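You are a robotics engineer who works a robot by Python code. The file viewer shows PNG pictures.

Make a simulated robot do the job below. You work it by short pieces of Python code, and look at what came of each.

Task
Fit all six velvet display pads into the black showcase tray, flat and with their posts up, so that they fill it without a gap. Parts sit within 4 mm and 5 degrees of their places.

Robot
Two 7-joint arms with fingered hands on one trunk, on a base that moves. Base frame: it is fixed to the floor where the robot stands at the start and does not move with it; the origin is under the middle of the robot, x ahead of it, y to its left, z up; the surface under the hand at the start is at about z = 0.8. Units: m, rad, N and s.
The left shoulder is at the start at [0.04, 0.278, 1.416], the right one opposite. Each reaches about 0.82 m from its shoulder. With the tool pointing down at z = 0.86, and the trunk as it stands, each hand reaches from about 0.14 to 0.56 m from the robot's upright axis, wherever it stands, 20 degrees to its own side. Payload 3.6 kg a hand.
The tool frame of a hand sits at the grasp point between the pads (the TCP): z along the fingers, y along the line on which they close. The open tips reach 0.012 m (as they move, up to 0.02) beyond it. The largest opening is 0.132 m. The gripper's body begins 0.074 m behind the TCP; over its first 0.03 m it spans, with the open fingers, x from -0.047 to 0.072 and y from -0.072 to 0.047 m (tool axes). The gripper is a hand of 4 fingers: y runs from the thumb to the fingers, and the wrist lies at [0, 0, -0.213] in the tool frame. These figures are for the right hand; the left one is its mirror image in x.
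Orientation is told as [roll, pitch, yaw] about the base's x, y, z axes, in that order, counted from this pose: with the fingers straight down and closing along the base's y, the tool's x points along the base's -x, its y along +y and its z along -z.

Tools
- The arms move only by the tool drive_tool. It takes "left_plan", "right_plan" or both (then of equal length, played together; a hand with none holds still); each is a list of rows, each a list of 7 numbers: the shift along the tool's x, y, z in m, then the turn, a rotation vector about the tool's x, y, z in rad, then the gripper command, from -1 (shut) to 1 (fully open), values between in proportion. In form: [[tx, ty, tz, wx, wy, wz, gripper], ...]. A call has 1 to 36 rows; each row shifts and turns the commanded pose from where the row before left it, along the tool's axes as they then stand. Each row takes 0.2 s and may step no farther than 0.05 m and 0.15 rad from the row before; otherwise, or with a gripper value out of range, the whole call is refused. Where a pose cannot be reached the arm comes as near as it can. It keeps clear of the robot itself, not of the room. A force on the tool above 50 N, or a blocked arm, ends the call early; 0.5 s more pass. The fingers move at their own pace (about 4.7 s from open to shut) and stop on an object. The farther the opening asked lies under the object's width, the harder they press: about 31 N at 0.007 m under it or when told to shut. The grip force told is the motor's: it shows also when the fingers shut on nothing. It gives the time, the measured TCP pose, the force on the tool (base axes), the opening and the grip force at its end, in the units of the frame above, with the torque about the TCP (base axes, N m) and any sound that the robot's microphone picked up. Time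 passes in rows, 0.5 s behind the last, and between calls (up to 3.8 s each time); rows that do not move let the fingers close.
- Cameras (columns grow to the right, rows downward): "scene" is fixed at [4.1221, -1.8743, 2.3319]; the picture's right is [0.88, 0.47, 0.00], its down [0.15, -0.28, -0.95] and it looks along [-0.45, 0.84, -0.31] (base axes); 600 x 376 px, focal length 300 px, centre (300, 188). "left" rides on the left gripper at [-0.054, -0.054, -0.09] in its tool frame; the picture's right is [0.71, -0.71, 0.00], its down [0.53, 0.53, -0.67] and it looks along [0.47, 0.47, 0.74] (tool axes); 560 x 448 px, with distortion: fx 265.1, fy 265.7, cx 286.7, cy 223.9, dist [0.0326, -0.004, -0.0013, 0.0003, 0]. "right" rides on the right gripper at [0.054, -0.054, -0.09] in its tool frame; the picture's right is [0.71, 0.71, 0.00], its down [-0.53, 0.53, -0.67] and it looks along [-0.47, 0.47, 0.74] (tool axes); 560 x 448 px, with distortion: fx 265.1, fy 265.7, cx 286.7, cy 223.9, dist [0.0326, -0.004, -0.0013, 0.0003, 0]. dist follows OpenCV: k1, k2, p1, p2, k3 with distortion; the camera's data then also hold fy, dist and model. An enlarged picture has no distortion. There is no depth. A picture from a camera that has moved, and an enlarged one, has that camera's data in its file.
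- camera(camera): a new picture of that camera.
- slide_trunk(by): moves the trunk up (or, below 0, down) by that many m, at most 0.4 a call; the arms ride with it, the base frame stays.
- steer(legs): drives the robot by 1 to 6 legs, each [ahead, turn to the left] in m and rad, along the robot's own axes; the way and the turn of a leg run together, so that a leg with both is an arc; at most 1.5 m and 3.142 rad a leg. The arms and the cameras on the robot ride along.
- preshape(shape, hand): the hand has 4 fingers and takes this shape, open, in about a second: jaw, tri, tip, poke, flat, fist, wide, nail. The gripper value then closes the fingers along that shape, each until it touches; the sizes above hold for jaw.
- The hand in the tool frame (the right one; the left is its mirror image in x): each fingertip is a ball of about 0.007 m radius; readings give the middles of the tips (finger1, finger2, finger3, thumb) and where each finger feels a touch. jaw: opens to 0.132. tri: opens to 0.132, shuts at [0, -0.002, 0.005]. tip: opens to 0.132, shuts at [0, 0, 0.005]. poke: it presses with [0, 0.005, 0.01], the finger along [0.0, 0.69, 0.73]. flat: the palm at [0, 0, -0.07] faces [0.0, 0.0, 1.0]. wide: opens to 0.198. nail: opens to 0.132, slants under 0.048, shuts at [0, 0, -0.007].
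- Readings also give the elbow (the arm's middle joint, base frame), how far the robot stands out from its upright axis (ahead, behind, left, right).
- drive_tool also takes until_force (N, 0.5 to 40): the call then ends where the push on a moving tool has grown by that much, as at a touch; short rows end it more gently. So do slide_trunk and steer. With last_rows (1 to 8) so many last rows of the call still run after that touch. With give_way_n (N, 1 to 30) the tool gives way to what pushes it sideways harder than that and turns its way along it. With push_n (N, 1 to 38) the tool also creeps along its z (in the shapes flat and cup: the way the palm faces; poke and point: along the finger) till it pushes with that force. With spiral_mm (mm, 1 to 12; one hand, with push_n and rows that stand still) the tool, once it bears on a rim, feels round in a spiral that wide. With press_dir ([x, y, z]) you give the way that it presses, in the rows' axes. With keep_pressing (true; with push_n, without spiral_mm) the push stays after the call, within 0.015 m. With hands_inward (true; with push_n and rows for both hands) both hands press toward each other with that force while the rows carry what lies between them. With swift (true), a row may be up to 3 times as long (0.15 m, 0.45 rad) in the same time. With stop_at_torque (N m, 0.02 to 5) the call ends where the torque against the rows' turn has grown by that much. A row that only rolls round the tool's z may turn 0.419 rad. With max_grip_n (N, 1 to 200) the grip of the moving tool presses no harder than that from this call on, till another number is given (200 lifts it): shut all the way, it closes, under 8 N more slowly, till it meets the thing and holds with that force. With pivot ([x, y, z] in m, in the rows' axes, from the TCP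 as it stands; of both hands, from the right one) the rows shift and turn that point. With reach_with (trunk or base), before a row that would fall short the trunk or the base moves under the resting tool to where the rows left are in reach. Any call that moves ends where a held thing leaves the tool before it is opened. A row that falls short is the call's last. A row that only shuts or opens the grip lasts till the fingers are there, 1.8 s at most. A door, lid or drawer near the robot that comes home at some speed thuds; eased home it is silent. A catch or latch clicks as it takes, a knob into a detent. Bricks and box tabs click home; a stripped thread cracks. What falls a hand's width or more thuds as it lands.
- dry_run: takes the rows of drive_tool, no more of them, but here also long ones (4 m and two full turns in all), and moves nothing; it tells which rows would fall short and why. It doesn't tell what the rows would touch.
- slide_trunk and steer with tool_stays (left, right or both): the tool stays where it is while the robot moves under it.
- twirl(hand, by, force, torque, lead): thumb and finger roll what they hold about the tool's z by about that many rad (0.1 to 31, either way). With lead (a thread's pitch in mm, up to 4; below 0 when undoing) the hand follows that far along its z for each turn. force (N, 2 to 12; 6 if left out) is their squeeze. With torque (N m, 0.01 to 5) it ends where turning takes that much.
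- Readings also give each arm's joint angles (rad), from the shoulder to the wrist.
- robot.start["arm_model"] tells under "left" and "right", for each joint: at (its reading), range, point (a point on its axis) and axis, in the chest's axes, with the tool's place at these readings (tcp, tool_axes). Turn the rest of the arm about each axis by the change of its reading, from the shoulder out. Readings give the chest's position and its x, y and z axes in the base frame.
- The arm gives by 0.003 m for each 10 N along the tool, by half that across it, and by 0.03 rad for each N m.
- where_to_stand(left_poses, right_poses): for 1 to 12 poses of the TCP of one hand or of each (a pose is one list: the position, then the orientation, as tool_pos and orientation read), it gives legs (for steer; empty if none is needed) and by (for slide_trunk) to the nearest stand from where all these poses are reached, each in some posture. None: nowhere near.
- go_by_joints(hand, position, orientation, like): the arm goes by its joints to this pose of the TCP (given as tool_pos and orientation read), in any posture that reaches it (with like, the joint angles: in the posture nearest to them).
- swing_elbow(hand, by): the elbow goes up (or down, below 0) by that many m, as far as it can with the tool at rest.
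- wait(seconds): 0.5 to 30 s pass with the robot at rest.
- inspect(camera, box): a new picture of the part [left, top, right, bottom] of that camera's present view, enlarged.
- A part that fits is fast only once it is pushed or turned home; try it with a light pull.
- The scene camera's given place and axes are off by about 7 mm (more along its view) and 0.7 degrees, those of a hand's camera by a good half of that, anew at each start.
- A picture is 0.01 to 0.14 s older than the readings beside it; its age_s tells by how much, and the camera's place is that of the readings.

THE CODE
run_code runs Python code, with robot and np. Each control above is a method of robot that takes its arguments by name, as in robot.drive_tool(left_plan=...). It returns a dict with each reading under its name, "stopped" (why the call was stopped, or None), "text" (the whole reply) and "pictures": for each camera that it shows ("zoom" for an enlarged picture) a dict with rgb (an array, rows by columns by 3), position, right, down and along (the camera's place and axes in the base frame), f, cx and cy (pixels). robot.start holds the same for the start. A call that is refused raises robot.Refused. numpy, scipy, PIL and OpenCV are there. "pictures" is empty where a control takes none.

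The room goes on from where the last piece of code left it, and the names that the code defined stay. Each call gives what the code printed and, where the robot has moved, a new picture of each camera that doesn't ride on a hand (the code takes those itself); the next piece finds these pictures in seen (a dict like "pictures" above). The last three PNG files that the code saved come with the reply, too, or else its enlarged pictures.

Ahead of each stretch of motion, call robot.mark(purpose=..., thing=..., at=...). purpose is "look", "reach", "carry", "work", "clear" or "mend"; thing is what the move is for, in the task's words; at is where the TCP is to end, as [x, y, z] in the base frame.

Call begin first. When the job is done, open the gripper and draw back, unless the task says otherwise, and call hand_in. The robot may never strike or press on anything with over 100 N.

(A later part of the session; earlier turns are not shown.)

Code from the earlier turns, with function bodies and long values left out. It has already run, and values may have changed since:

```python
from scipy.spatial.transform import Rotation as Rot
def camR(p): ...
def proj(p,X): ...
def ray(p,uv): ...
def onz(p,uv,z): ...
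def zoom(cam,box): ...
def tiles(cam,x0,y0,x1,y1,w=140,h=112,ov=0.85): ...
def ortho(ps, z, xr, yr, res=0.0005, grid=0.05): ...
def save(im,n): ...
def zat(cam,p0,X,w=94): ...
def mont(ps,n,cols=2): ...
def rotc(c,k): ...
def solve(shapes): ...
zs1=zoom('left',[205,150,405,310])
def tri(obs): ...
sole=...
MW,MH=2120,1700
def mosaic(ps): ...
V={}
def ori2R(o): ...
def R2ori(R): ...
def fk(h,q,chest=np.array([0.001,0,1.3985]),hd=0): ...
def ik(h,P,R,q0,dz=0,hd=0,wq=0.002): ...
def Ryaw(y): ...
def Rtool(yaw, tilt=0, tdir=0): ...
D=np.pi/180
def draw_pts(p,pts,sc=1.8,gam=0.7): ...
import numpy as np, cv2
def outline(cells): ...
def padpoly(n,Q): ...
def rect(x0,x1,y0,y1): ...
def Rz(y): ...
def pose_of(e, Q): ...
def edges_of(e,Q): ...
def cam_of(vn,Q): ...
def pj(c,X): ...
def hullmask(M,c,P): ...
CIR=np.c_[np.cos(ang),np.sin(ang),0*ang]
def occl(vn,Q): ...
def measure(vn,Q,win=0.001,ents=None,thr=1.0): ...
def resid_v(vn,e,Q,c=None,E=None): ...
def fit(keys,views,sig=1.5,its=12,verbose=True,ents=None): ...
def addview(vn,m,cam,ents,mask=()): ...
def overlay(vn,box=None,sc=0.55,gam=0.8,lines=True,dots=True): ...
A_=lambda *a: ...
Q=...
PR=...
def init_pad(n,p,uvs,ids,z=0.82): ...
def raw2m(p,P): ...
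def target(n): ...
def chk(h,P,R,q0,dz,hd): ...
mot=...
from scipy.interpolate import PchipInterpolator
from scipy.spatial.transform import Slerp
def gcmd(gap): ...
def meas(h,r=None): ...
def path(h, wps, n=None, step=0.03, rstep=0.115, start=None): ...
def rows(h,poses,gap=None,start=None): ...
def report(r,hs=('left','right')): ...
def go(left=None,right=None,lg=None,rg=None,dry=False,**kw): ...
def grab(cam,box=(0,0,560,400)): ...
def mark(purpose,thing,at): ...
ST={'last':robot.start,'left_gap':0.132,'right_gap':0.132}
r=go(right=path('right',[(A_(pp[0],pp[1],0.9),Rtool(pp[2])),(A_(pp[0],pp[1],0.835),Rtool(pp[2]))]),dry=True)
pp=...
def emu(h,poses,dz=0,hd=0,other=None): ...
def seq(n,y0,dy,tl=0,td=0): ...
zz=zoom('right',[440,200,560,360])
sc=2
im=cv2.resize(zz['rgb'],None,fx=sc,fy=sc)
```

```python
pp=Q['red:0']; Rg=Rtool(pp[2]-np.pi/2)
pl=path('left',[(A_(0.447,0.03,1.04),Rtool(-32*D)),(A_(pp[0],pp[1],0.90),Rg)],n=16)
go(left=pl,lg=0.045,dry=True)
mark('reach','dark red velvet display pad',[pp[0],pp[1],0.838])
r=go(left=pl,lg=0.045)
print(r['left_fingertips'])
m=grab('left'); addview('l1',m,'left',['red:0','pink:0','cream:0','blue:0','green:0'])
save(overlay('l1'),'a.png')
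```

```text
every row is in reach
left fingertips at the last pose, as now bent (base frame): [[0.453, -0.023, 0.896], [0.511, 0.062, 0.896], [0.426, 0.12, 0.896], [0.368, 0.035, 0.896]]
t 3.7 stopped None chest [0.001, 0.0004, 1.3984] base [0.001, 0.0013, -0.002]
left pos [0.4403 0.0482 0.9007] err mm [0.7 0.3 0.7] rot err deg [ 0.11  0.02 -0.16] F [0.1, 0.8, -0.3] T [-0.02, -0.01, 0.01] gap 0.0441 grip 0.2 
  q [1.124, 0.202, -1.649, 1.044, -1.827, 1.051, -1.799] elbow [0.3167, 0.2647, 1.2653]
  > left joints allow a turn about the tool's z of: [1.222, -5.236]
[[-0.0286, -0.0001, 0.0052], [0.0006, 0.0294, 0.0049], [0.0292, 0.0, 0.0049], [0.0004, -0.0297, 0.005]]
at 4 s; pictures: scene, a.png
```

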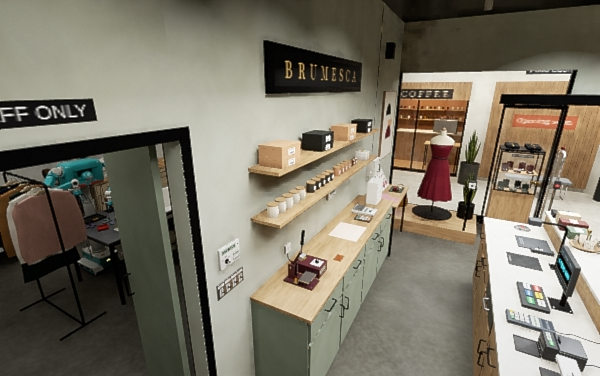

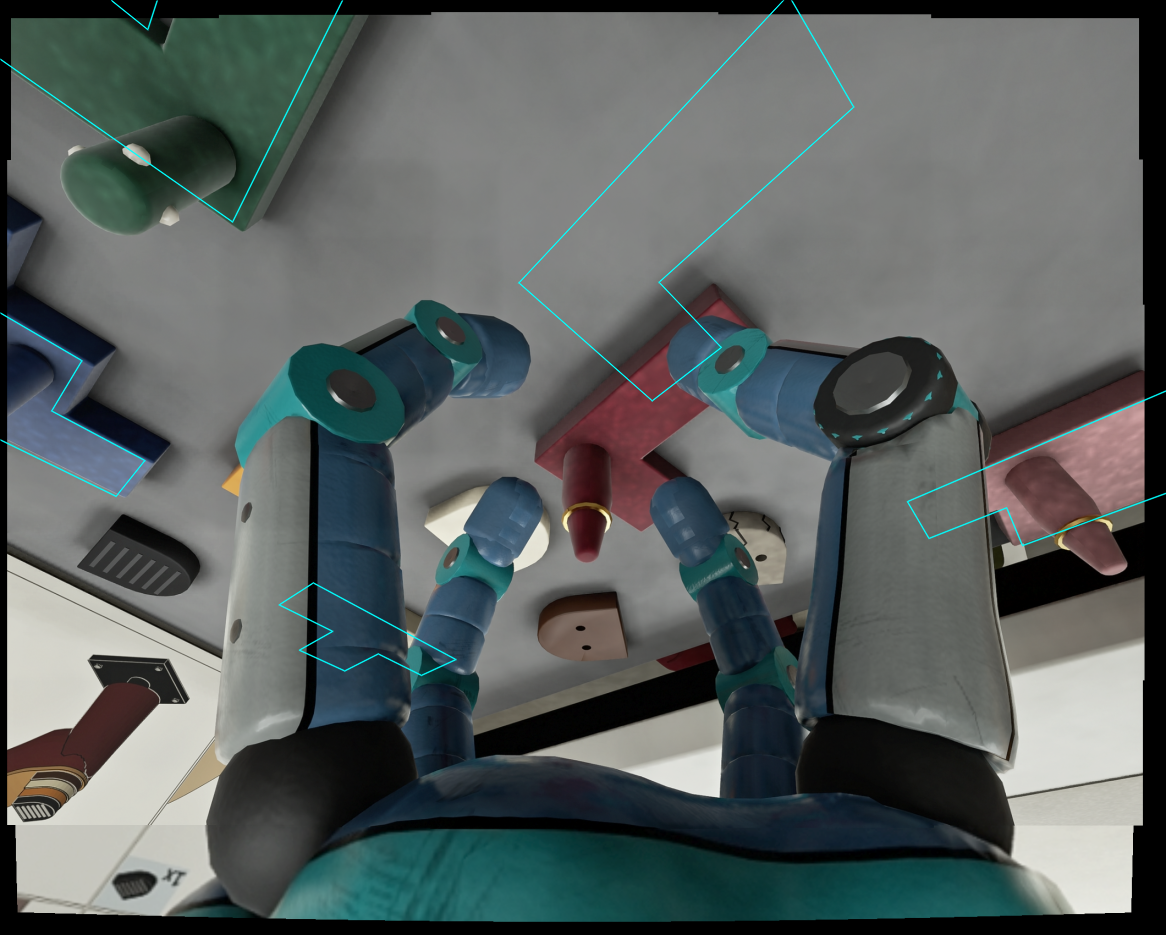

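```python
print(r['text'])
c=cam_of('l1',Q)
Q['red:1']=init_pad('red',c,np.array([(535,461),(717,298),(643,459),(641,529)])/0.55,[(.475,-.475),(-2.475,-.475),(-.475,.475),(.475,1.475)],0.8186); print(Q['red:1'],Q['red:0'])
m=grab('right'); addview('r1',m,'right',['tray','purple:0','green:0','red:1','blue:0','cream:0'],V['r0']['mask'])
save(overlay('r1'),'a.png')
save(zoom('scene',[65,185,135,240])['rgb'],'b.png')
```

```text
clock: 3.7
left_tool_pos: [0.4403, 0.0482, 0.9007]
left_orientation: [0.0, 0.002, -1.388]
left_contact_force: [0.1, 0.8, -0.3]
left_wrist_torque: [-0.02, -0.01, 0.01]
left_finger_gap: 0.0441
left_finger_force: 0.2
left_shape: jaw
left_fingertips: [[-0.0286, -0.0001, 0.0052], [0.0006, 0.0294, 0.0049], [0.0292, 0.0, 0.0049], [0.0004, -0.0297, 0.005]]
left_joint angles: [1.124, 0.202, -1.649, 1.044, -1.827, 1.051, -1.799]
left_elbow: [0.3167, 0.2647, 1.2653]
right_tool_pos: [0.3453, -0.2389, 1.1049]
right_orientation: [0.0, 0.002, -0.001]
right_contact_force: [-0.6, 0.8, -0.1]
right_wrist_torque: [-0.01, -0.03, -0.03]
right_finger_gap: 0.1321
right_finger_force: 0.1
right_shape: jaw
right_fingertips: [[0.0715, 0.0004, 0.0047], [0.0004, 0.0722, 0.005], [-0.0722, 0.0, 0.0049], [0.0002, -0.0735, 0.0051]]
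right_joint angles: [0.625, 0.859, -0.705, 2.197, 1.133, -1.866, -0.4]
right_elbow: [0.2118, -0.4873, 1.2484]
left joints allow a turn about the tool's z of: [1.222, -5.236]
trunk travel left (down, up): [-0.676, 0.0]
robot x, y, heading: [0.001, 0.0013, -0.002]
stands out: [0.502, 0.251, 0.349, 0.56]
chest position: [0.001, 0.0004, 1.3984]
chest axes: [[1.0, 0.0002, -0.0001], [-0.0002, 1.0, 0.0], [0.0001, 0.0, 1.0]]
[0.4832 0.1097 0.2298] [0.4396 0.0479 0.1856]
at 4 s; pictures: a.png, b.png
```

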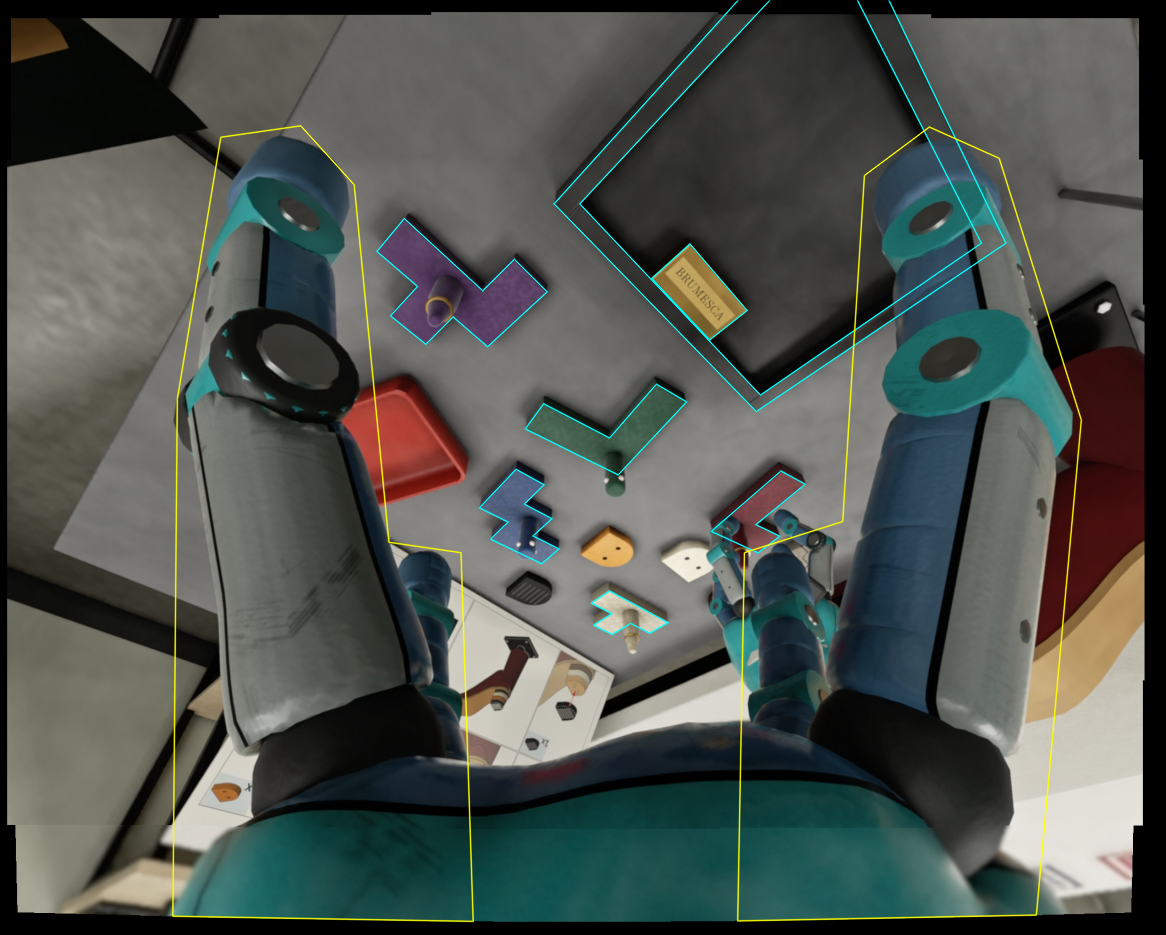

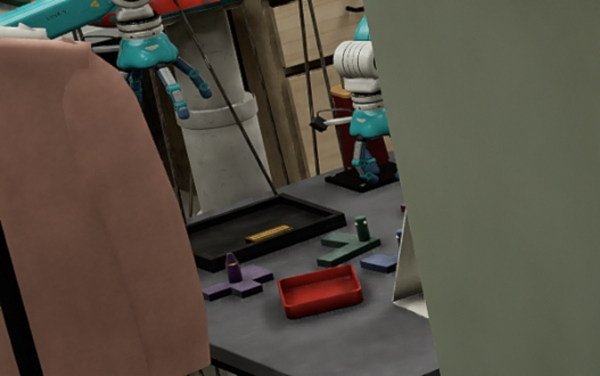

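```python
M44=[np.array(P)/0.55 for P in ([(200,830),(228,445),(290,342),(345,337),(408,313),(418,293),(465,306),(520,318),(538,360),(525,400),(455,405),(398,450),(415,600),(432,560),(485,472),(530,472),(552,510),(520,580),(485,680),(480,760),(480,935),(200,935)],
  [(662,350),(690,312),(770,323),(850,340),(935,330),(998,415),(992,470),(1022,760),(1022,935),(715,935),(710,690),(675,590),(645,500),(670,470),(710,478),(765,570),(795,650),(828,465),(750,445),(675,395)])]
V['l1']['ents']=['red:1','pink:0','blue:0','green:0']; V['l1']['mask']=M44
V['r1']['ents']=['tray','purple:0','green:0','blue:0','cream:0']
measure('r1',Q,0.001)
GL=['zt','th','c','g','ab','w','hr','pl','cam_left','cam_right','f_left','f_right']
def allkeys(): return sorted({e for v in V.values() for e in v['ents']})+GL+['v_'+v for v in V]
for win in (0.005,0.003,0.0015,0.0008):
    measure('l1',Q,win); fit(allkeys(),list(V),verbose=win<0.001,sig=1.5 if win<0.002 else 4)
save(overlay('l1',(0,0,2120,1200),0.7),'a.png')
```

```text
n 1585 med 0.22
  blue:0 [626.79 -45.07 114.3 ] +- [1.33 1.14 5.34]
  cream:0 [665.13 150.35  63.75] +- [ 1.74  1.5  11.38]
  green:0 [507.79 -46.61 207.29] +- [0.99 0.91 4.55]
  pink:0 [331.87 225.71  68.75] +- [1.35 1.03 7.9 ]
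  purple:0 [ 481.78 -247.94  -42.96] +- [1.24 1.43 5.3 ]
  red:0 [442.52  48.61 184.9 ] +- [0.97 0.72 6.65]
  red:1 [486.09 110.32 220.85] +- [0.9  0.86 5.76]
  tray [ 286.46 -121.27   -1.32] +- [1.08 0.95 3.59]
  zt [800.7] +- [2.47]
  th [13.06] +- [0.18]
  c [33.81] +- [0.16]
  g [0.82] +- [0.09]
  ab [ 85.44 102.16] +- [0.42 0.52]
  w [11.46] +- [0.12]
  hr [25.46] +- [0.63]
  pl [51.55 84.81 33.3  25.28] +- [0.33 0.5  0.3  0.79]
  cam_left [-1.81 -1.87 -0.07  0.75 -3.02  0.56] +- [0.88 1.69 1.77 2.88 2.55 2.86]
  cam_right [-2.52  0.47 -1.19  3.85 -2.42 -2.21] +- [1.78 1.93 2.09 2.31 2.95 3.14]
  f_left [0.32] +- [1.9]
  f_right [0.24] +- [1.88]
  v_r0 [-0.03 -0.    0.01  0.11 -0.09 -0.09] +- [0.34 0.33 0.31 0.79 0.82 0.81]
  v_l0 [-0.06 -0.03  0.06  0.03 -0.19 -0.1 ] +- [0.4  0.39 0.4  0.98 0.97 0.95]
  v_l1 [ 0.03 -0.01 -0.07 -0.    0.07  0.12] +- [0.4  0.39 0.4  0.98 0.97 0.95]
  v_r1 [-0.02  0.01 -0.03  0.04 -0.    0.  ] +- [0.34 0.33 0.31 0.79 0.82 0.81]
at 4 s; pictures: a.png
```

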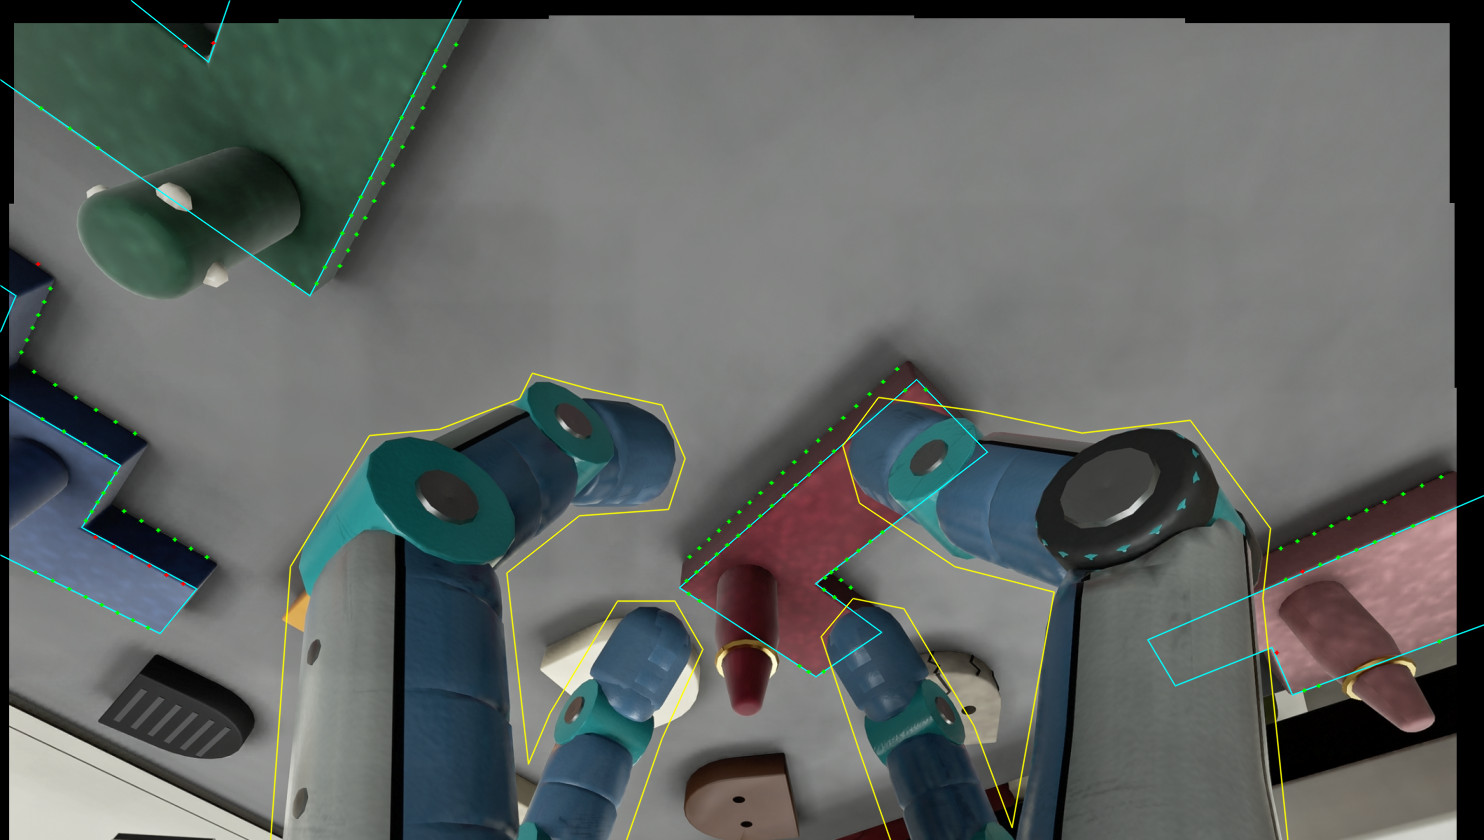

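```python
def crop_draw(vn,X,half,sc,polys,gain=1,gam=1):
    c=cam_of(vn,Q); u=pj(c,A_(*X)).astype(int); x0=max(0,min(MW-2*half,u[0]-half)); y0=max(0,min(MH-2*half,u[1]-half))
    cr=V[vn]['rgb'][y0:y0+2*half,x0:x0+2*half].astype(np.float32)
    cr=np.clip((np.clip(cv2.resize(cr,None,fx=sc,fy=sc,interpolation=cv2.INTER_CUBIC),0,255)/255*gain)**gam*255,0,255).astype(np.uint8)
    for P in polys: cv2.polylines(cr,[(((pj(c,np.array(P))-[x0,y0]+.5)*sc-.5)*16).astype(np.int32)],len(P)>3,(0,255,255),1,cv2.LINE_AA,4)
    return cr
R,t=pose_of('tray',Q); a,b=Q['ab']; pl_=Q['pl']
i1=crop_draw('r0',t+[a-0.02,b-0.01,0.01],90,3,[[t+[a-0.03,b,h],t+[a-0.022,b,h]] for h in (0,0.004,0.008,0.012)],6,0.7)
i2=crop_draw('l0',t+[pl_[0],pl_[2],0.015],54,5,[[t+[pl_[0]+0.004,pl_[2],h],t+[pl_[0]+0.008,pl_[2],h]] for h in (0,0.004,0.008,0.012)],5,0.7)
i3=crop_draw('l0',t+[-a,-0.04,0.015],90,3,[[t+[-a,-0.04,h],t+[-a,-0.033,h]] for h in (0,0.004,0.008,0.012)],6,0.7)
R,t=pose_of('red:1',Q)
i4=crop_draw('l1',t+[0,0,0.025],135,2,[t+CIR*0.0095+[0,0,h] for h in (0,0.01,0.02,0.03)],1.5,0.8)
mont([i1,i2,i3,i4],'a.png')
pp=Q['red:1']; Rg=Rtool(pp[2]-np.pi/2)
go(left=path('left',[(A_(pp[0],pp[1],0.892),Rg),(A_(pp[0],pp[1],0.835),Rg)]),dry=True);
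```

```text
every row is in reach
left fingertips at the last pose, as now bent (base frame): [[0.492, 0.083, 0.831], [0.514, 0.117, 0.831], [0.48, 0.139, 0.831], [0.458, 0.105, 0.831]]
at 4 s; pictures: scene, a.png
```

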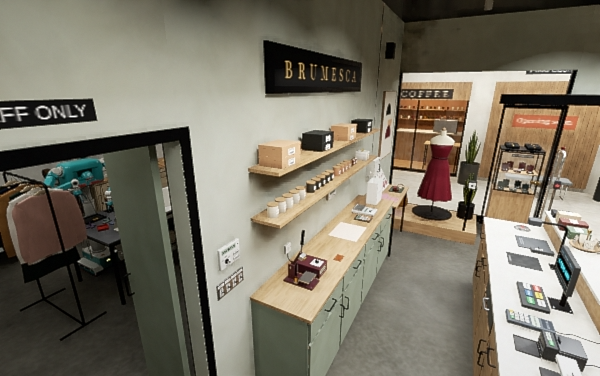

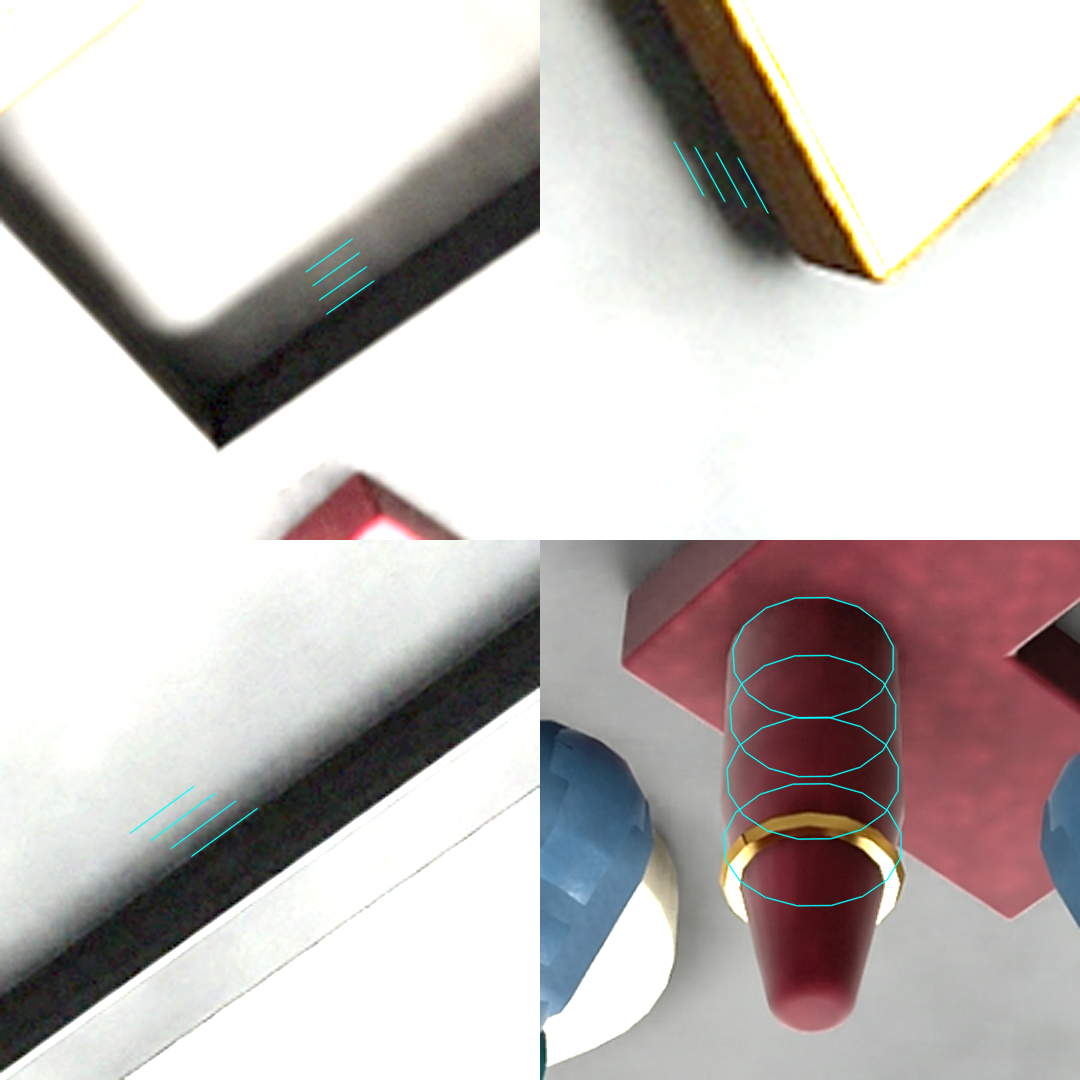

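```python
Q['fl']=A_(0.0122)
mark('reach','dark red velvet display pad',[pp[0],pp[1],0.834])
r=go(left=path('left',[(A_(pp[0]-0.008,pp[1]-0.011,0.893),Rg),(A_(pp[0],pp[1],0.882),Rg)],n=6))
m=grab('left'); addview('l2',m,'left',['red:1','pink:0','cream:0','blue:0'],M44)
save(overlay('l2'),'a.png')
```

```text
t 6.0 stopped None chest [0.001, 0.0004, 1.3983] base [0.001, 0.0013, -0.002]
left pos [0.4854 0.1102 0.8849] err mm [-0.7 -0.1  2.9] rot err deg [ 0.2   0.16 -0.29] F [0.5, -0.2, 0.1] T [-0.03, 0.01, -0.04] gap 0.0441 grip 0.0 
  q [1.084, 0.248, -1.611, 0.852, -1.745, 1.011, -2.037] elbow [0.3102, 0.2812, 1.2566]
  > left joints allow a turn about the tool's z of: [0.873, -5.411]
at 6 s; pictures: scene, a.png
```

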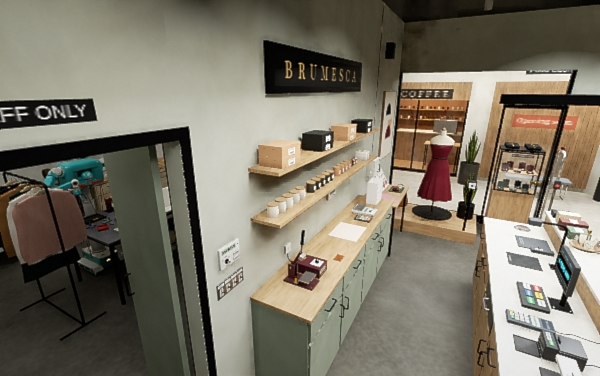

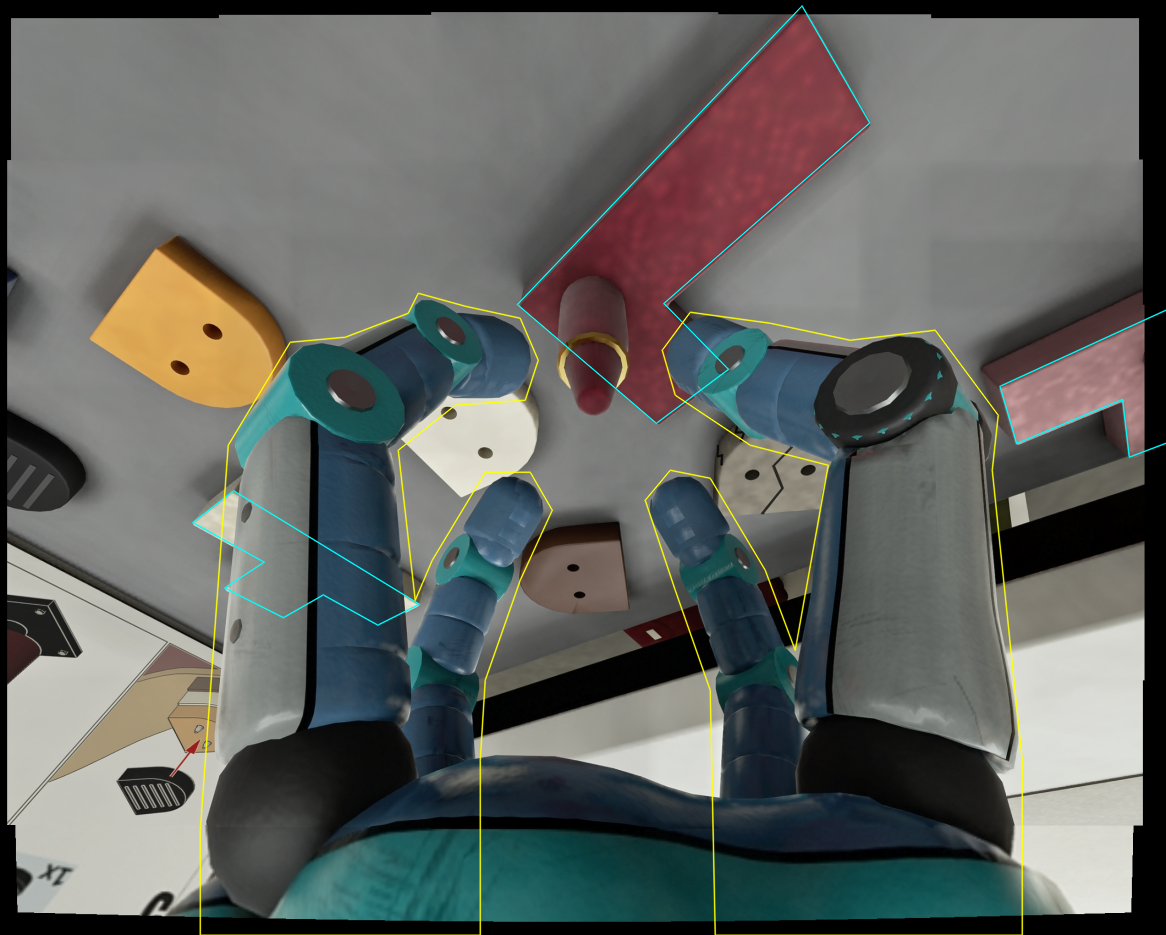

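```python
V['l2']['ents']=['red:1','pink:0']
for win in (0.0015,0.0007):
    measure('l2',Q,win); fit(allkeys(),list(V),verbose=['red:1','zt','c','g','cam_left','v_l2'] if win<0.001 else False)
pp=Q['red:1']; Rg=Rtool(pp[2]-np.pi/2); zg=Q['zt'][0]+Q['th'][0]+0.020
print(fk('left',ST['last']['left_joint angles'])[0])
if 0.831<zg<0.839:
    r=go(left=path('left',[(A_(pp[0],pp[1],zg),Rg)],n=5),lg=[0.045,0.045,0.036,0.036,0.036])
    print(fk('left',ST['last']['left_joint angles'])[0])
    p=robot.camera(camera='left')['pictures']['left']; save(p['rgb'],'a.png'); print(p['position'])
```

```text
n 1686 med 0.23
  red:1 [486.13 110.74 223.44] +- [0.8  0.71 4.08]
  zt [800.71] +- [2.37]
  c [33.85] +- [0.14]
  g [0.78] +- [0.07]
  cam_left [-1.95 -1.83 -0.13  1.   -2.82 -0.69] +- [0.82 1.64 1.75 2.41 2.37 2.63]
  v_l2 [-0.16 -0.22 -0.01  0.25 -0.21 -0.11] +- [0.33 0.32 0.35 0.95 0.94 0.93]
[0.4851 0.111  0.8867]
t 7.5 stopped None chest [0.001, 0.0004, 1.3983] base [0.001, 0.0013, -0.002]
left pos [0.4856 0.1116 0.8358] err mm [-0.5  0.9  2.1] rot err deg [ 0.13  0.21 -0.09] F [0.0, 0.0, -0.4] T [0.01, -0.04, 0.02] gap 0.0372 grip 0.0 
  q [0.995, 0.051, -1.581, 0.445, -1.693, 0.941, -2.271] elbow [0.2852, 0.2264, 1.2232]
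  > left joints allow a turn about the tool's z of: [0.698, -5.236]
[0.4846 0.1119 0.8379]
[0.447  0.0466 0.9271]
at 7 s; pictures: scene, a.png
```

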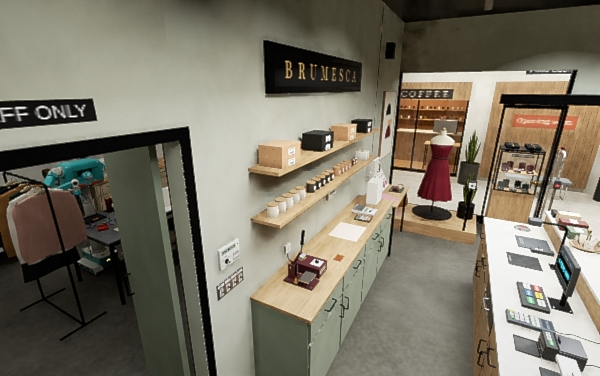

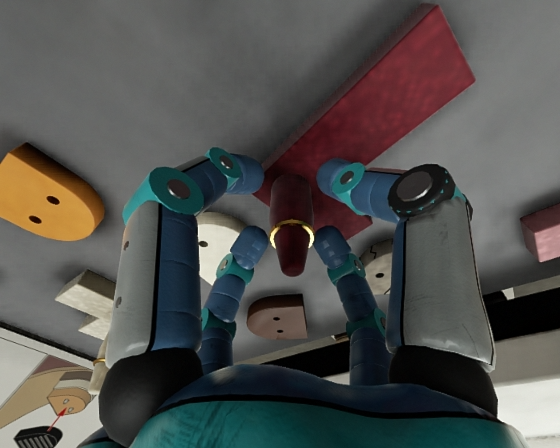

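```python
r=go(left=[ST['left']]*2,lg=0.0,max_grip_n=18)
print(r['left_fingertips'])
m=grab('left'); addview('l3',m,'left',['red:1','cream:0'],[])
save(overlay('l3'),'a.png')
```

```text
t 9.0 stopped None chest [0.0009, 0.0003, 1.3983] base [0.001, 0.0013, -0.002]
left pos [0.4857 0.1117 0.8359] err mm [-0.4  1.   2.2] rot err deg [ 0.15  0.09 -0.09] F [0.9, 0.3, -0.4] T [0.0, -0.04, -0.01] gap 0.0147 grip 17.8 
  q [0.995, 0.052, -1.581, 0.447, -1.693, 0.941, -2.269] elbow [0.2852, 0.2264, 1.2232]
  > left_mean force: [-0.07, 0.17, 0.31]
  > left_touch: [[-0.0101, -0.0008, 0.0052], [-0.0003, 0.0118, 0.0049], [0.0095, 0.0008, 0.0049], [0.0, -0.0092, 0.0054]]
  > right_mean force: [0.11, -0.06, -0.17]
  > left joints allow a turn about the tool's z of: [0.698, -5.236]
[[-0.0138, 0.0002, 0.0058], [0.0003, 0.0143, 0.0056], [0.0133, 0.0002, 0.005], [-0.0005, -0.0127, 0.0049]]
at 9 s; pictures: scene, a.png
```

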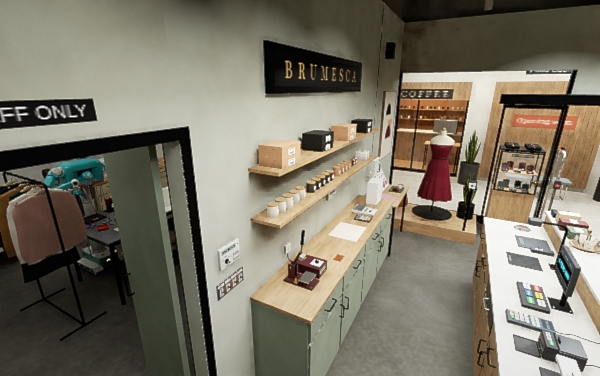

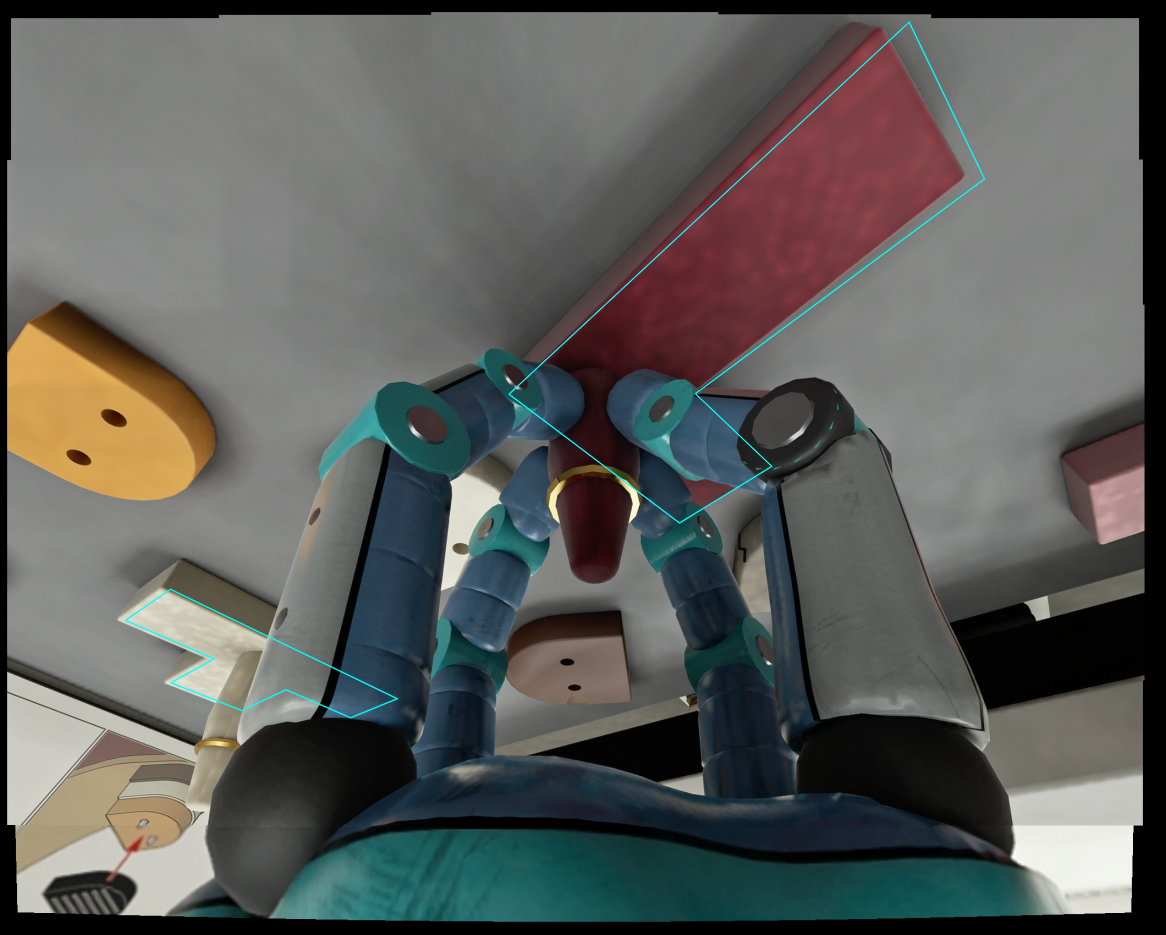

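```python
MG=[np.array(P)/0.55 for P in ([(200,830),(235,720),(315,460),(375,378),(425,378),(470,360),(488,342),(528,352),(570,360),(600,362),(650,363),(690,374),(702,386),(765,385),(800,372),(845,380),(895,455),(995,740),(1020,935),(690,935),(680,650),(635,540),(555,545),(508,650),(500,935),(200,935)],)]
MG=[np.array(P)/0.55 for P in ([(200,830),(235,720),(315,460),(375,378),(425,378),(470,360),(488,342),(528,352),(590,370),(555,545),(508,650),(500,935),(200,935)],
 [(605,380),(650,363),(690,374),(702,386),(765,385),(800,372),(845,380),(895,455),(995,740),(1020,935),(690,935),(680,650),(635,540),(635,440),(670,455),(693,490),(693,503),(720,515),(760,640),(758,497),(680,475),(610,425)])]
R,t=pose_of('red:1',Q); Q['red:h0']=A_(*t,0,0,Q['red:1'][2])
V['l3']['ents']=['red:h0','cream:0','pink:0']; V['l3']['mask']=MG
for win in (0.004,0.003,0.0015,0.0007):
    measure('l3',Q,win); fit(allkeys() if win<0.002 else ['red:h0'],list(V) if win<0.002 else ['l3'],sig=1.5 if win<0.002 else 4,verbose=['red:1','red:h0','cream:0','pink:0','zt','th','c','g','cam_left','v_l3'] if win<0.001 else False)
save(overlay('l3',(0,0,2120,1400),0.7),'a.png')
```

```text
n 1751 med 0.22
  cream:0 [665.72 150.64  62.91] +- [1.37 1.12 9.43]
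  pink:0 [332.45 225.41  70.82] +- [1.01 0.88 5.61]
  red:1 [486.21 110.45 223.1 ] +- [0.78 0.68 4.05]
  red:h0 [488.99 110.82 814.05   6.22   4.14 257.04] +- [ 1.34  1.15  3.36 56.85 19.36 10.77]
  zt [801.18] +- [2.32]
  th [13.06] +- [0.15]
  c [33.79] +- [0.13]
  g [0.78] +- [0.07]
  cam_left [-2.18 -1.65 -0.14  1.87 -2.54 -0.34] +- [0.79 1.62 1.74 2.2  2.35 2.6 ]
  v_l3 [ 0.06 -0.16  0.15  0.31  0.26  0.15] +- [0.35 0.35 0.35 0.95 0.92 0.98]
at 9 s; pictures: a.png
```

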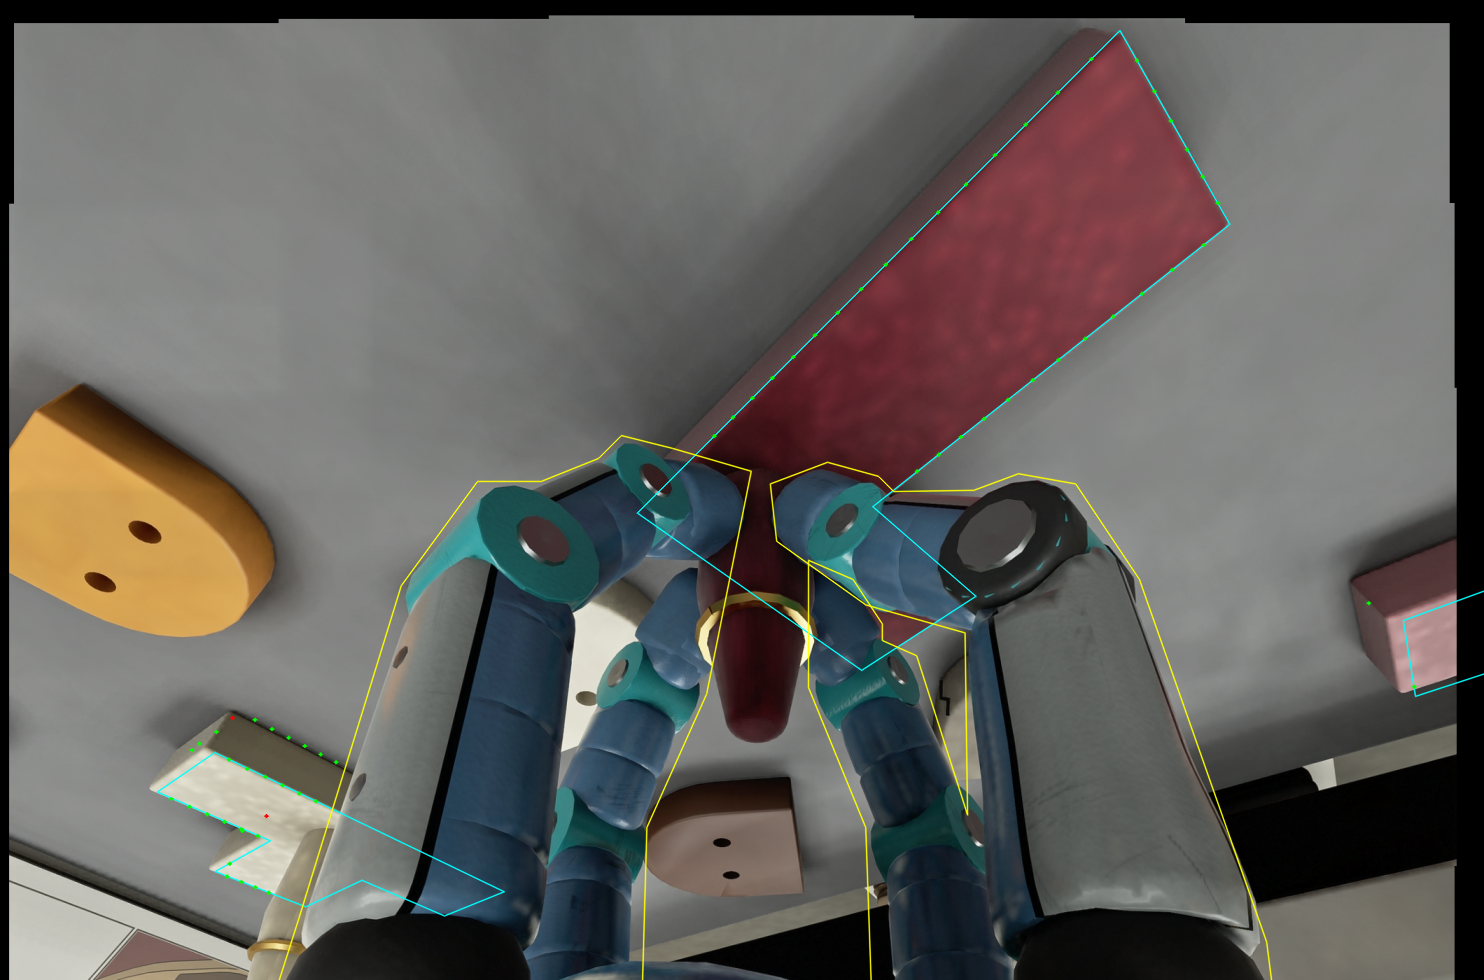

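```python
def camtool(h):
    s=-1 if h=='left' else 1
    al=A_(-s*0.4732,0.4732,0.7431); al/=np.linalg.norm(al); rt=A_(1,s,0)/2**.5; dn=np.cross(al,rt)
    return A_(s*0.0544,-0.0544,-0.09),np.array([rt,dn,al])
def toolfromcam(h,p):
    o,Rc=camtool(h); R=camR(p).T@Rc; return p['position']-R@o,R
for vn,v in V.items():
    P,R=toolfromcam(v['cam'],v); Pm,Rm=v.get('tool',meas(v['cam'],robot.start)); Pc,Rc=v.get('cmd',(Pm,Rm))
    print(vn,'cam-read',np.round((P-Pm)*1000,1),np.round(Rot.from_matrix(R@Rm.T).as_rotvec()*1000,1),'cam-cmd',np.round((P-Pc)*1000,1),np.round(Rot.from_matrix(R@Rc.T).as_rotvec()*1000,1))
rr=robot.camera(camera='left'); print(rr['text']); print(rr['pictures']['left']['position'],V['l3']['position'])
for vn in V: PR['v_'+vn]=(np.zeros(6),A_(*[.001]*3,*[.002]*3))
for win in (0.003,0.0015,0.0008):
    for vn in ('l1','l2','l3'): measure(vn,Q,win)
    fit(allkeys(),list(V),verbose=win<0.001,sig=1.5 if win<0.002 else 4)
save(overlay('l3',(0,0,2120,1400),0.7),'a.png')
```

```text
r0 cam-read [-0.8  0.8  0.7] [ 0.5 -0.6  1.7] cam-cmd [-0.8  0.8  0.7] [ 0.5 -0.6  1.7]
l0 cam-read [0.6 0.7 0.3] [ 1.  -0.5 -0.5] cam-cmd [0.6 0.7 0.3] [ 1.  -0.5 -0.5]
l1 cam-read [0.5 1.6 0.1] [-0.5  0.4 -0. ] cam-cmd [1.3 1.9 0.8] [ 1.5  0.8 -2.8]
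r1 cam-read [-0.7  0.7  0.6] [0.5 0.2 1.7] cam-cmd [-0.6  0.3  0.3] [0.5 0.2 1.7]
l2 cam-read [0.5 2.6 1.1] [-1.6  0.2  0.2] cam-cmd [-0.2  2.4  4. ] [ 1.9  3.  -4.9]
l3 cam-read [ 2.2 -0.   1.3] [-1.9  0.7 -0.4] cam-cmd [1.8 0.9 3.4] [ 0.8  2.3 -2. ]
taken
[0.447  0.0466 0.9272] [0.447  0.0466 0.9272]
n 1785 med 0.22
  blue:0 [626.79 -45.17 114.71] +- [1.47 1.31 5.34]
  cream:0 [665.38 149.79  62.44] +- [1.75 1.56 7.96]
  green:0 [507.87 -46.69 207.66] +- [1.2  1.15 4.54]
  pink:0 [332.4  225.12  69.12] +- [1.49 1.46 5.9 ]
  purple:0 [ 481.84 -247.7   -43.76] +- [1.41 1.64 5.27]
  red:0 [442.83  48.34 184.73] +- [1.16 1.07 6.64]
  red:1 [485.83 110.21 222.15] +- [1.21 1.17 4.39]
  red:h0 [487.74 112.52 814.16  12.73   4.91 256.33] +- [ 1.33  1.33  2.79 11.02 18.61  7.9 ]
  tray [ 286.91 -121.14   -1.94] +- [1.38 1.28 3.54]
  zt [801.3] +- [2.58]
  th [12.95] +- [0.15]
  c [33.75] +- [0.17]
  g [0.77] +- [0.07]
  ab [ 85.28 101.96] +- [0.45 0.54]
  w [11.44] +- [0.12]
  hr [25.29] +- [0.63]
  pl [51.44 84.63 33.24 25.15] +- [0.34 0.52 0.3  0.79]
  cam_left [-1.41 -1.46 -0.08  2.36 -2.97  0.14] +- [1.17 1.78 1.84 2.42 2.64 2.85]
  cam_right [-2.06  0.57 -0.73  3.28 -3.21 -2.  ] +- [1.87 1.99 2.25 2.29 3.01 3.13]
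  f_left [0.38] +- [1.83]
  f_right [0.3] +- [1.87]
  v_r0 [-0.11  0.02 -0.02  0.3  -0.32 -0.23] +- [0.78 0.74 0.71 1.47 1.55 1.49]
  v_l0 [-0.3  -0.09  0.3   0.12 -0.74  0.16] +- [0.96 0.92 0.95 1.88 1.73 1.59]
  v_l1 [-0.18  0.06 -0.46 -0.12 -0.32 -0.42] +- [0.67 0.67 0.64 1.78 1.62 1.38]
  v_r1 [-0.12  0.04 -0.07  0.22 -0.2  -0.09] +- [0.78 0.74 0.71 1.47 1.56 1.49]
  v_l2 [-0.65 -0.6  -0.24  0.48 -0.81  0.03] +- [0.67 0.65 0.69 1.86 1.73 1.66]
  v_l3 [ 0.98  0.47  0.4  -0.1   1.39  0.25] +- [0.76 0.68 0.77 1.84 1.78 1.57]
at 9 s; pictures: a.png
```

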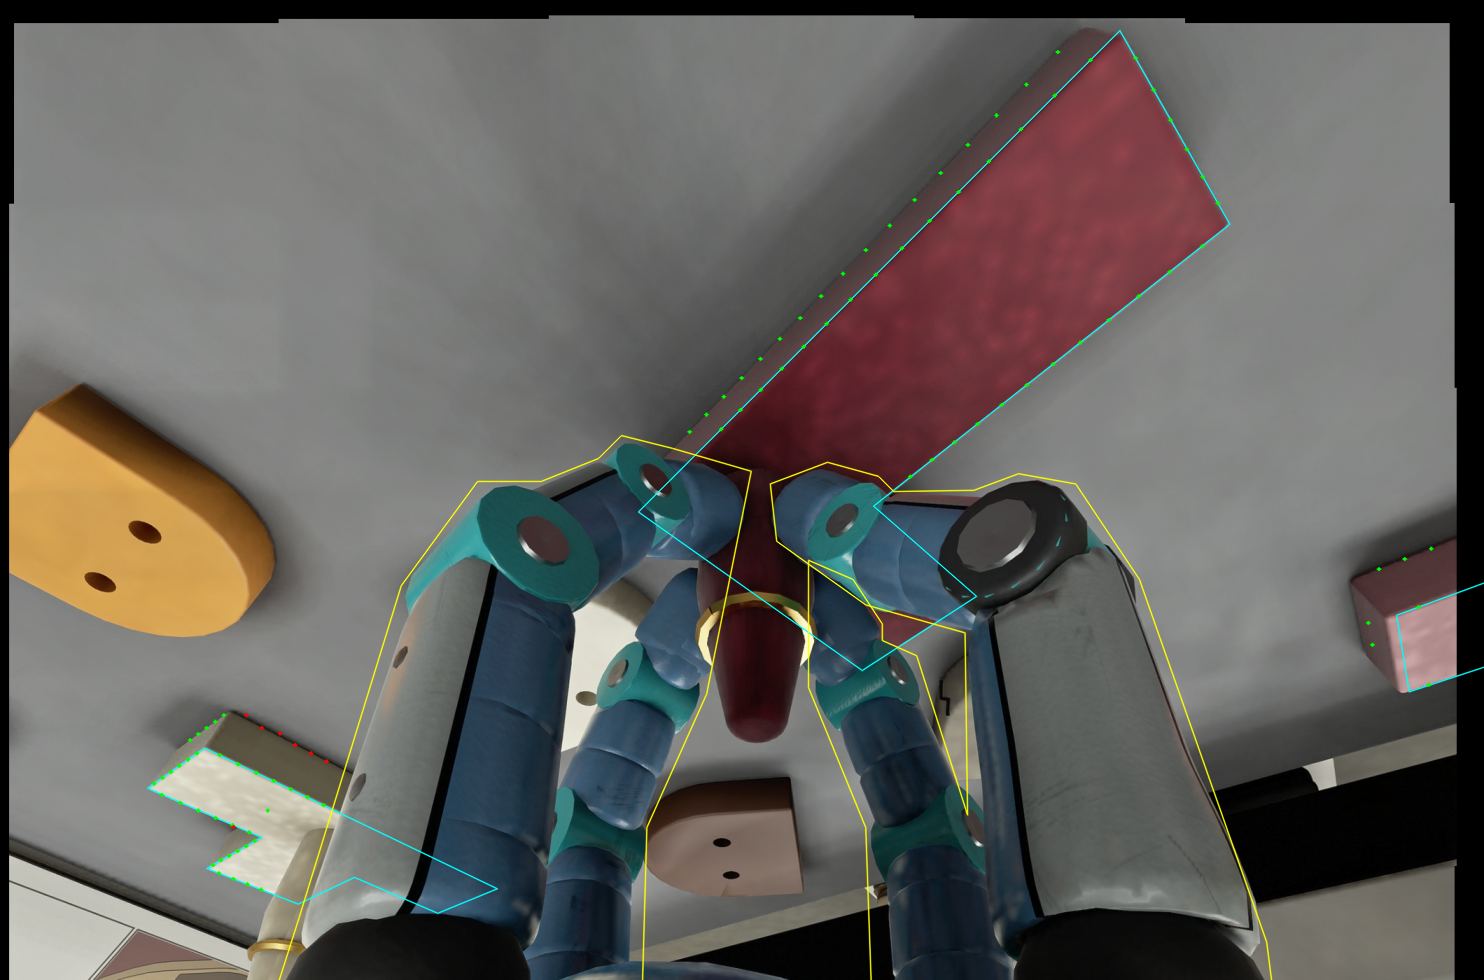

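```python
def fixpos(vn):
    v=V[vn]; h=v['cam']
    if 'pos_raw' not in v: v['pos_raw']=v['position'].copy()
    o,Rc=camtool(h); R=camR(v).T@Rc; Pm=v.get('tool',meas(h,robot.start))[0]
    v['position']=0.7*(Pm+R@o)+0.3*v['pos_raw']; PR['v_'+vn]=(np.zeros(6),A_(*[.0007]*3,*[.0015]*3))
for vn in V: fixpos(vn)
fit(allkeys(),list(V),verbose=['zt','c','tray','red:h0','cam_left','v_l1','v_l2','v_l3'])
def view(vn,h,ents,mask):
    addview(vn,grab(h),h,ents,mask); fixpos(vn)
def inhand(vn,e):
    P,R=V[vn]['tool']; Rp,tp=pose_of(e,Q); return R.T@Rp,R.T@(tp-P)
def tool_for(n,G,up=0):
    t,y=target(n); R=Rz(y)@G[0].T; return t+[0,0,up]-R@G[1],R
def set_held(e,Rp,tp):
    z=Rp[:,2]; ax=np.cross([0,0,1],z); s=np.linalg.norm(ax); rv=ax/max(s,1e-9)*np.arcsin(min(s,1)); Y=Rot.from_rotvec(rv).as_matrix().T@Rp
    Q[e]=A_(*tp,rv[0],rv[1],np.arctan2(Y[1,0],Y[0,0]))
def carry_over(e0,v0,e1,v1):
    c0=cam_of(v0,Q); c1=cam_of(v1,Q); Rp,tp=pose_of(e0,Q); M=c1['R'].T@c0['R']; set_held(e1,M@Rp,c1['position']+M@(tp-c0['position']))
Q['red:hf']=Q['red:h0']*A_(1,1,1,0,0,1)
G=inhand('l3','red:hf'); print(G[1])
Pt,Rt=tool_for('red',G,0.0205); print(Pt,R2ori(Rt)/D)
P0,Rs=ST['left']
pl=path('left',[(P0+[0,-0.002,0.035],Rs),(A_(0.445,0.035,0.905),Rz(25*D)@Rs),(A_(0.36,-0.02,0.905),Rz(85*D)@Rs),(Pt+[0.01,0,0.017],Rz(-10*D)@Rt),(Pt,Rt)])
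print(len(pl)); d=go(left=pl,dry=True)
if 'every row' in d['text']:
    mark('carry','dark red velvet display pad',tool_for('red',G)[0])
    r=go(left=pl)
    view('l4','left',['red:h1','tray'],MG); carry_over('red:h0','l3','red:h1','l4')
    view('r2','right',['red:h1','tray','purple:0','green:0','blue:0'],V['r0']['mask'])
    save(overlay('l4'),'a.png'); save(overlay('r2',(1000,0,2120,1100),0.9),'b.png')
```

```text
n 1785 med 0.22
  red:h0 [486.7  112.07 813.3   12.18   4.16 255.76] +- [ 1.11  1.1   2.68 10.94 18.59  7.79]
  tray [ 286.16 -122.15   -1.24] +- [1.17 1.08 3.43]
  zt [800.51] +- [2.44]
  c [33.78] +- [0.15]
  cam_left [-1.18 -1.42  0.11  2.52 -3.06 -0.01] +- [0.98 1.7  1.78 2.28 2.52 2.75]
  v_l1 [-0.01 -0.23 -0.12  0.13  0.   -0.3 ] +- [0.5  0.49 0.49 1.36 1.28 1.13]
  v_l2 [-0.12 -0.09 -0.06  0.11 -0.29  0.11] +- [0.49 0.48 0.52 1.41 1.34 1.31]
  v_l3 [ 0.22  0.38  0.01 -0.21  0.42  0.23] +- [0.57 0.5  0.58 1.4  1.36 1.27]
[0.0001 0.0011 0.0226]
[ 0.2535 -0.0376  0.8688] [-0.0573  0.1719 87.9829]
29
every row is in reach
left fingertips at the last pose, as now bent (base frame): [[0.254, -0.023, 0.865], [0.238, -0.037, 0.865], [0.253, -0.05, 0.865], [0.266, -0.038, 0.865]]
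t 15.3 stopped None chest [0.0008, 0.0005, 1.3987] base [0.001, 0.0013, -0.002]
left pos [ 0.2521 -0.0369  0.8719] err mm [-1.4  0.7  3.1] rot err deg [0.   0.   0.02] F [-0.2, -0.5, -0.8] T [0.0, 0.03, 0.03] gap 0.0147 grip 17.9 
  q [0.707, 0.035, -1.478, 1.375, -2.452, 1.379, 1.511] elbow [0.2241, 0.242, 1.1624]
  > left_touch: [[-0.0106, 0.0001, 0.0045], [0.0, 0.0108, 0.0054], [0.0095, 0.0, 0.0049], [0.0, -0.0088, 0.0049]]
  > left joints allow a turn about the tool's z of: [4.363, -1.745]
at 15 s; pictures: scene, a.png, b.png
```

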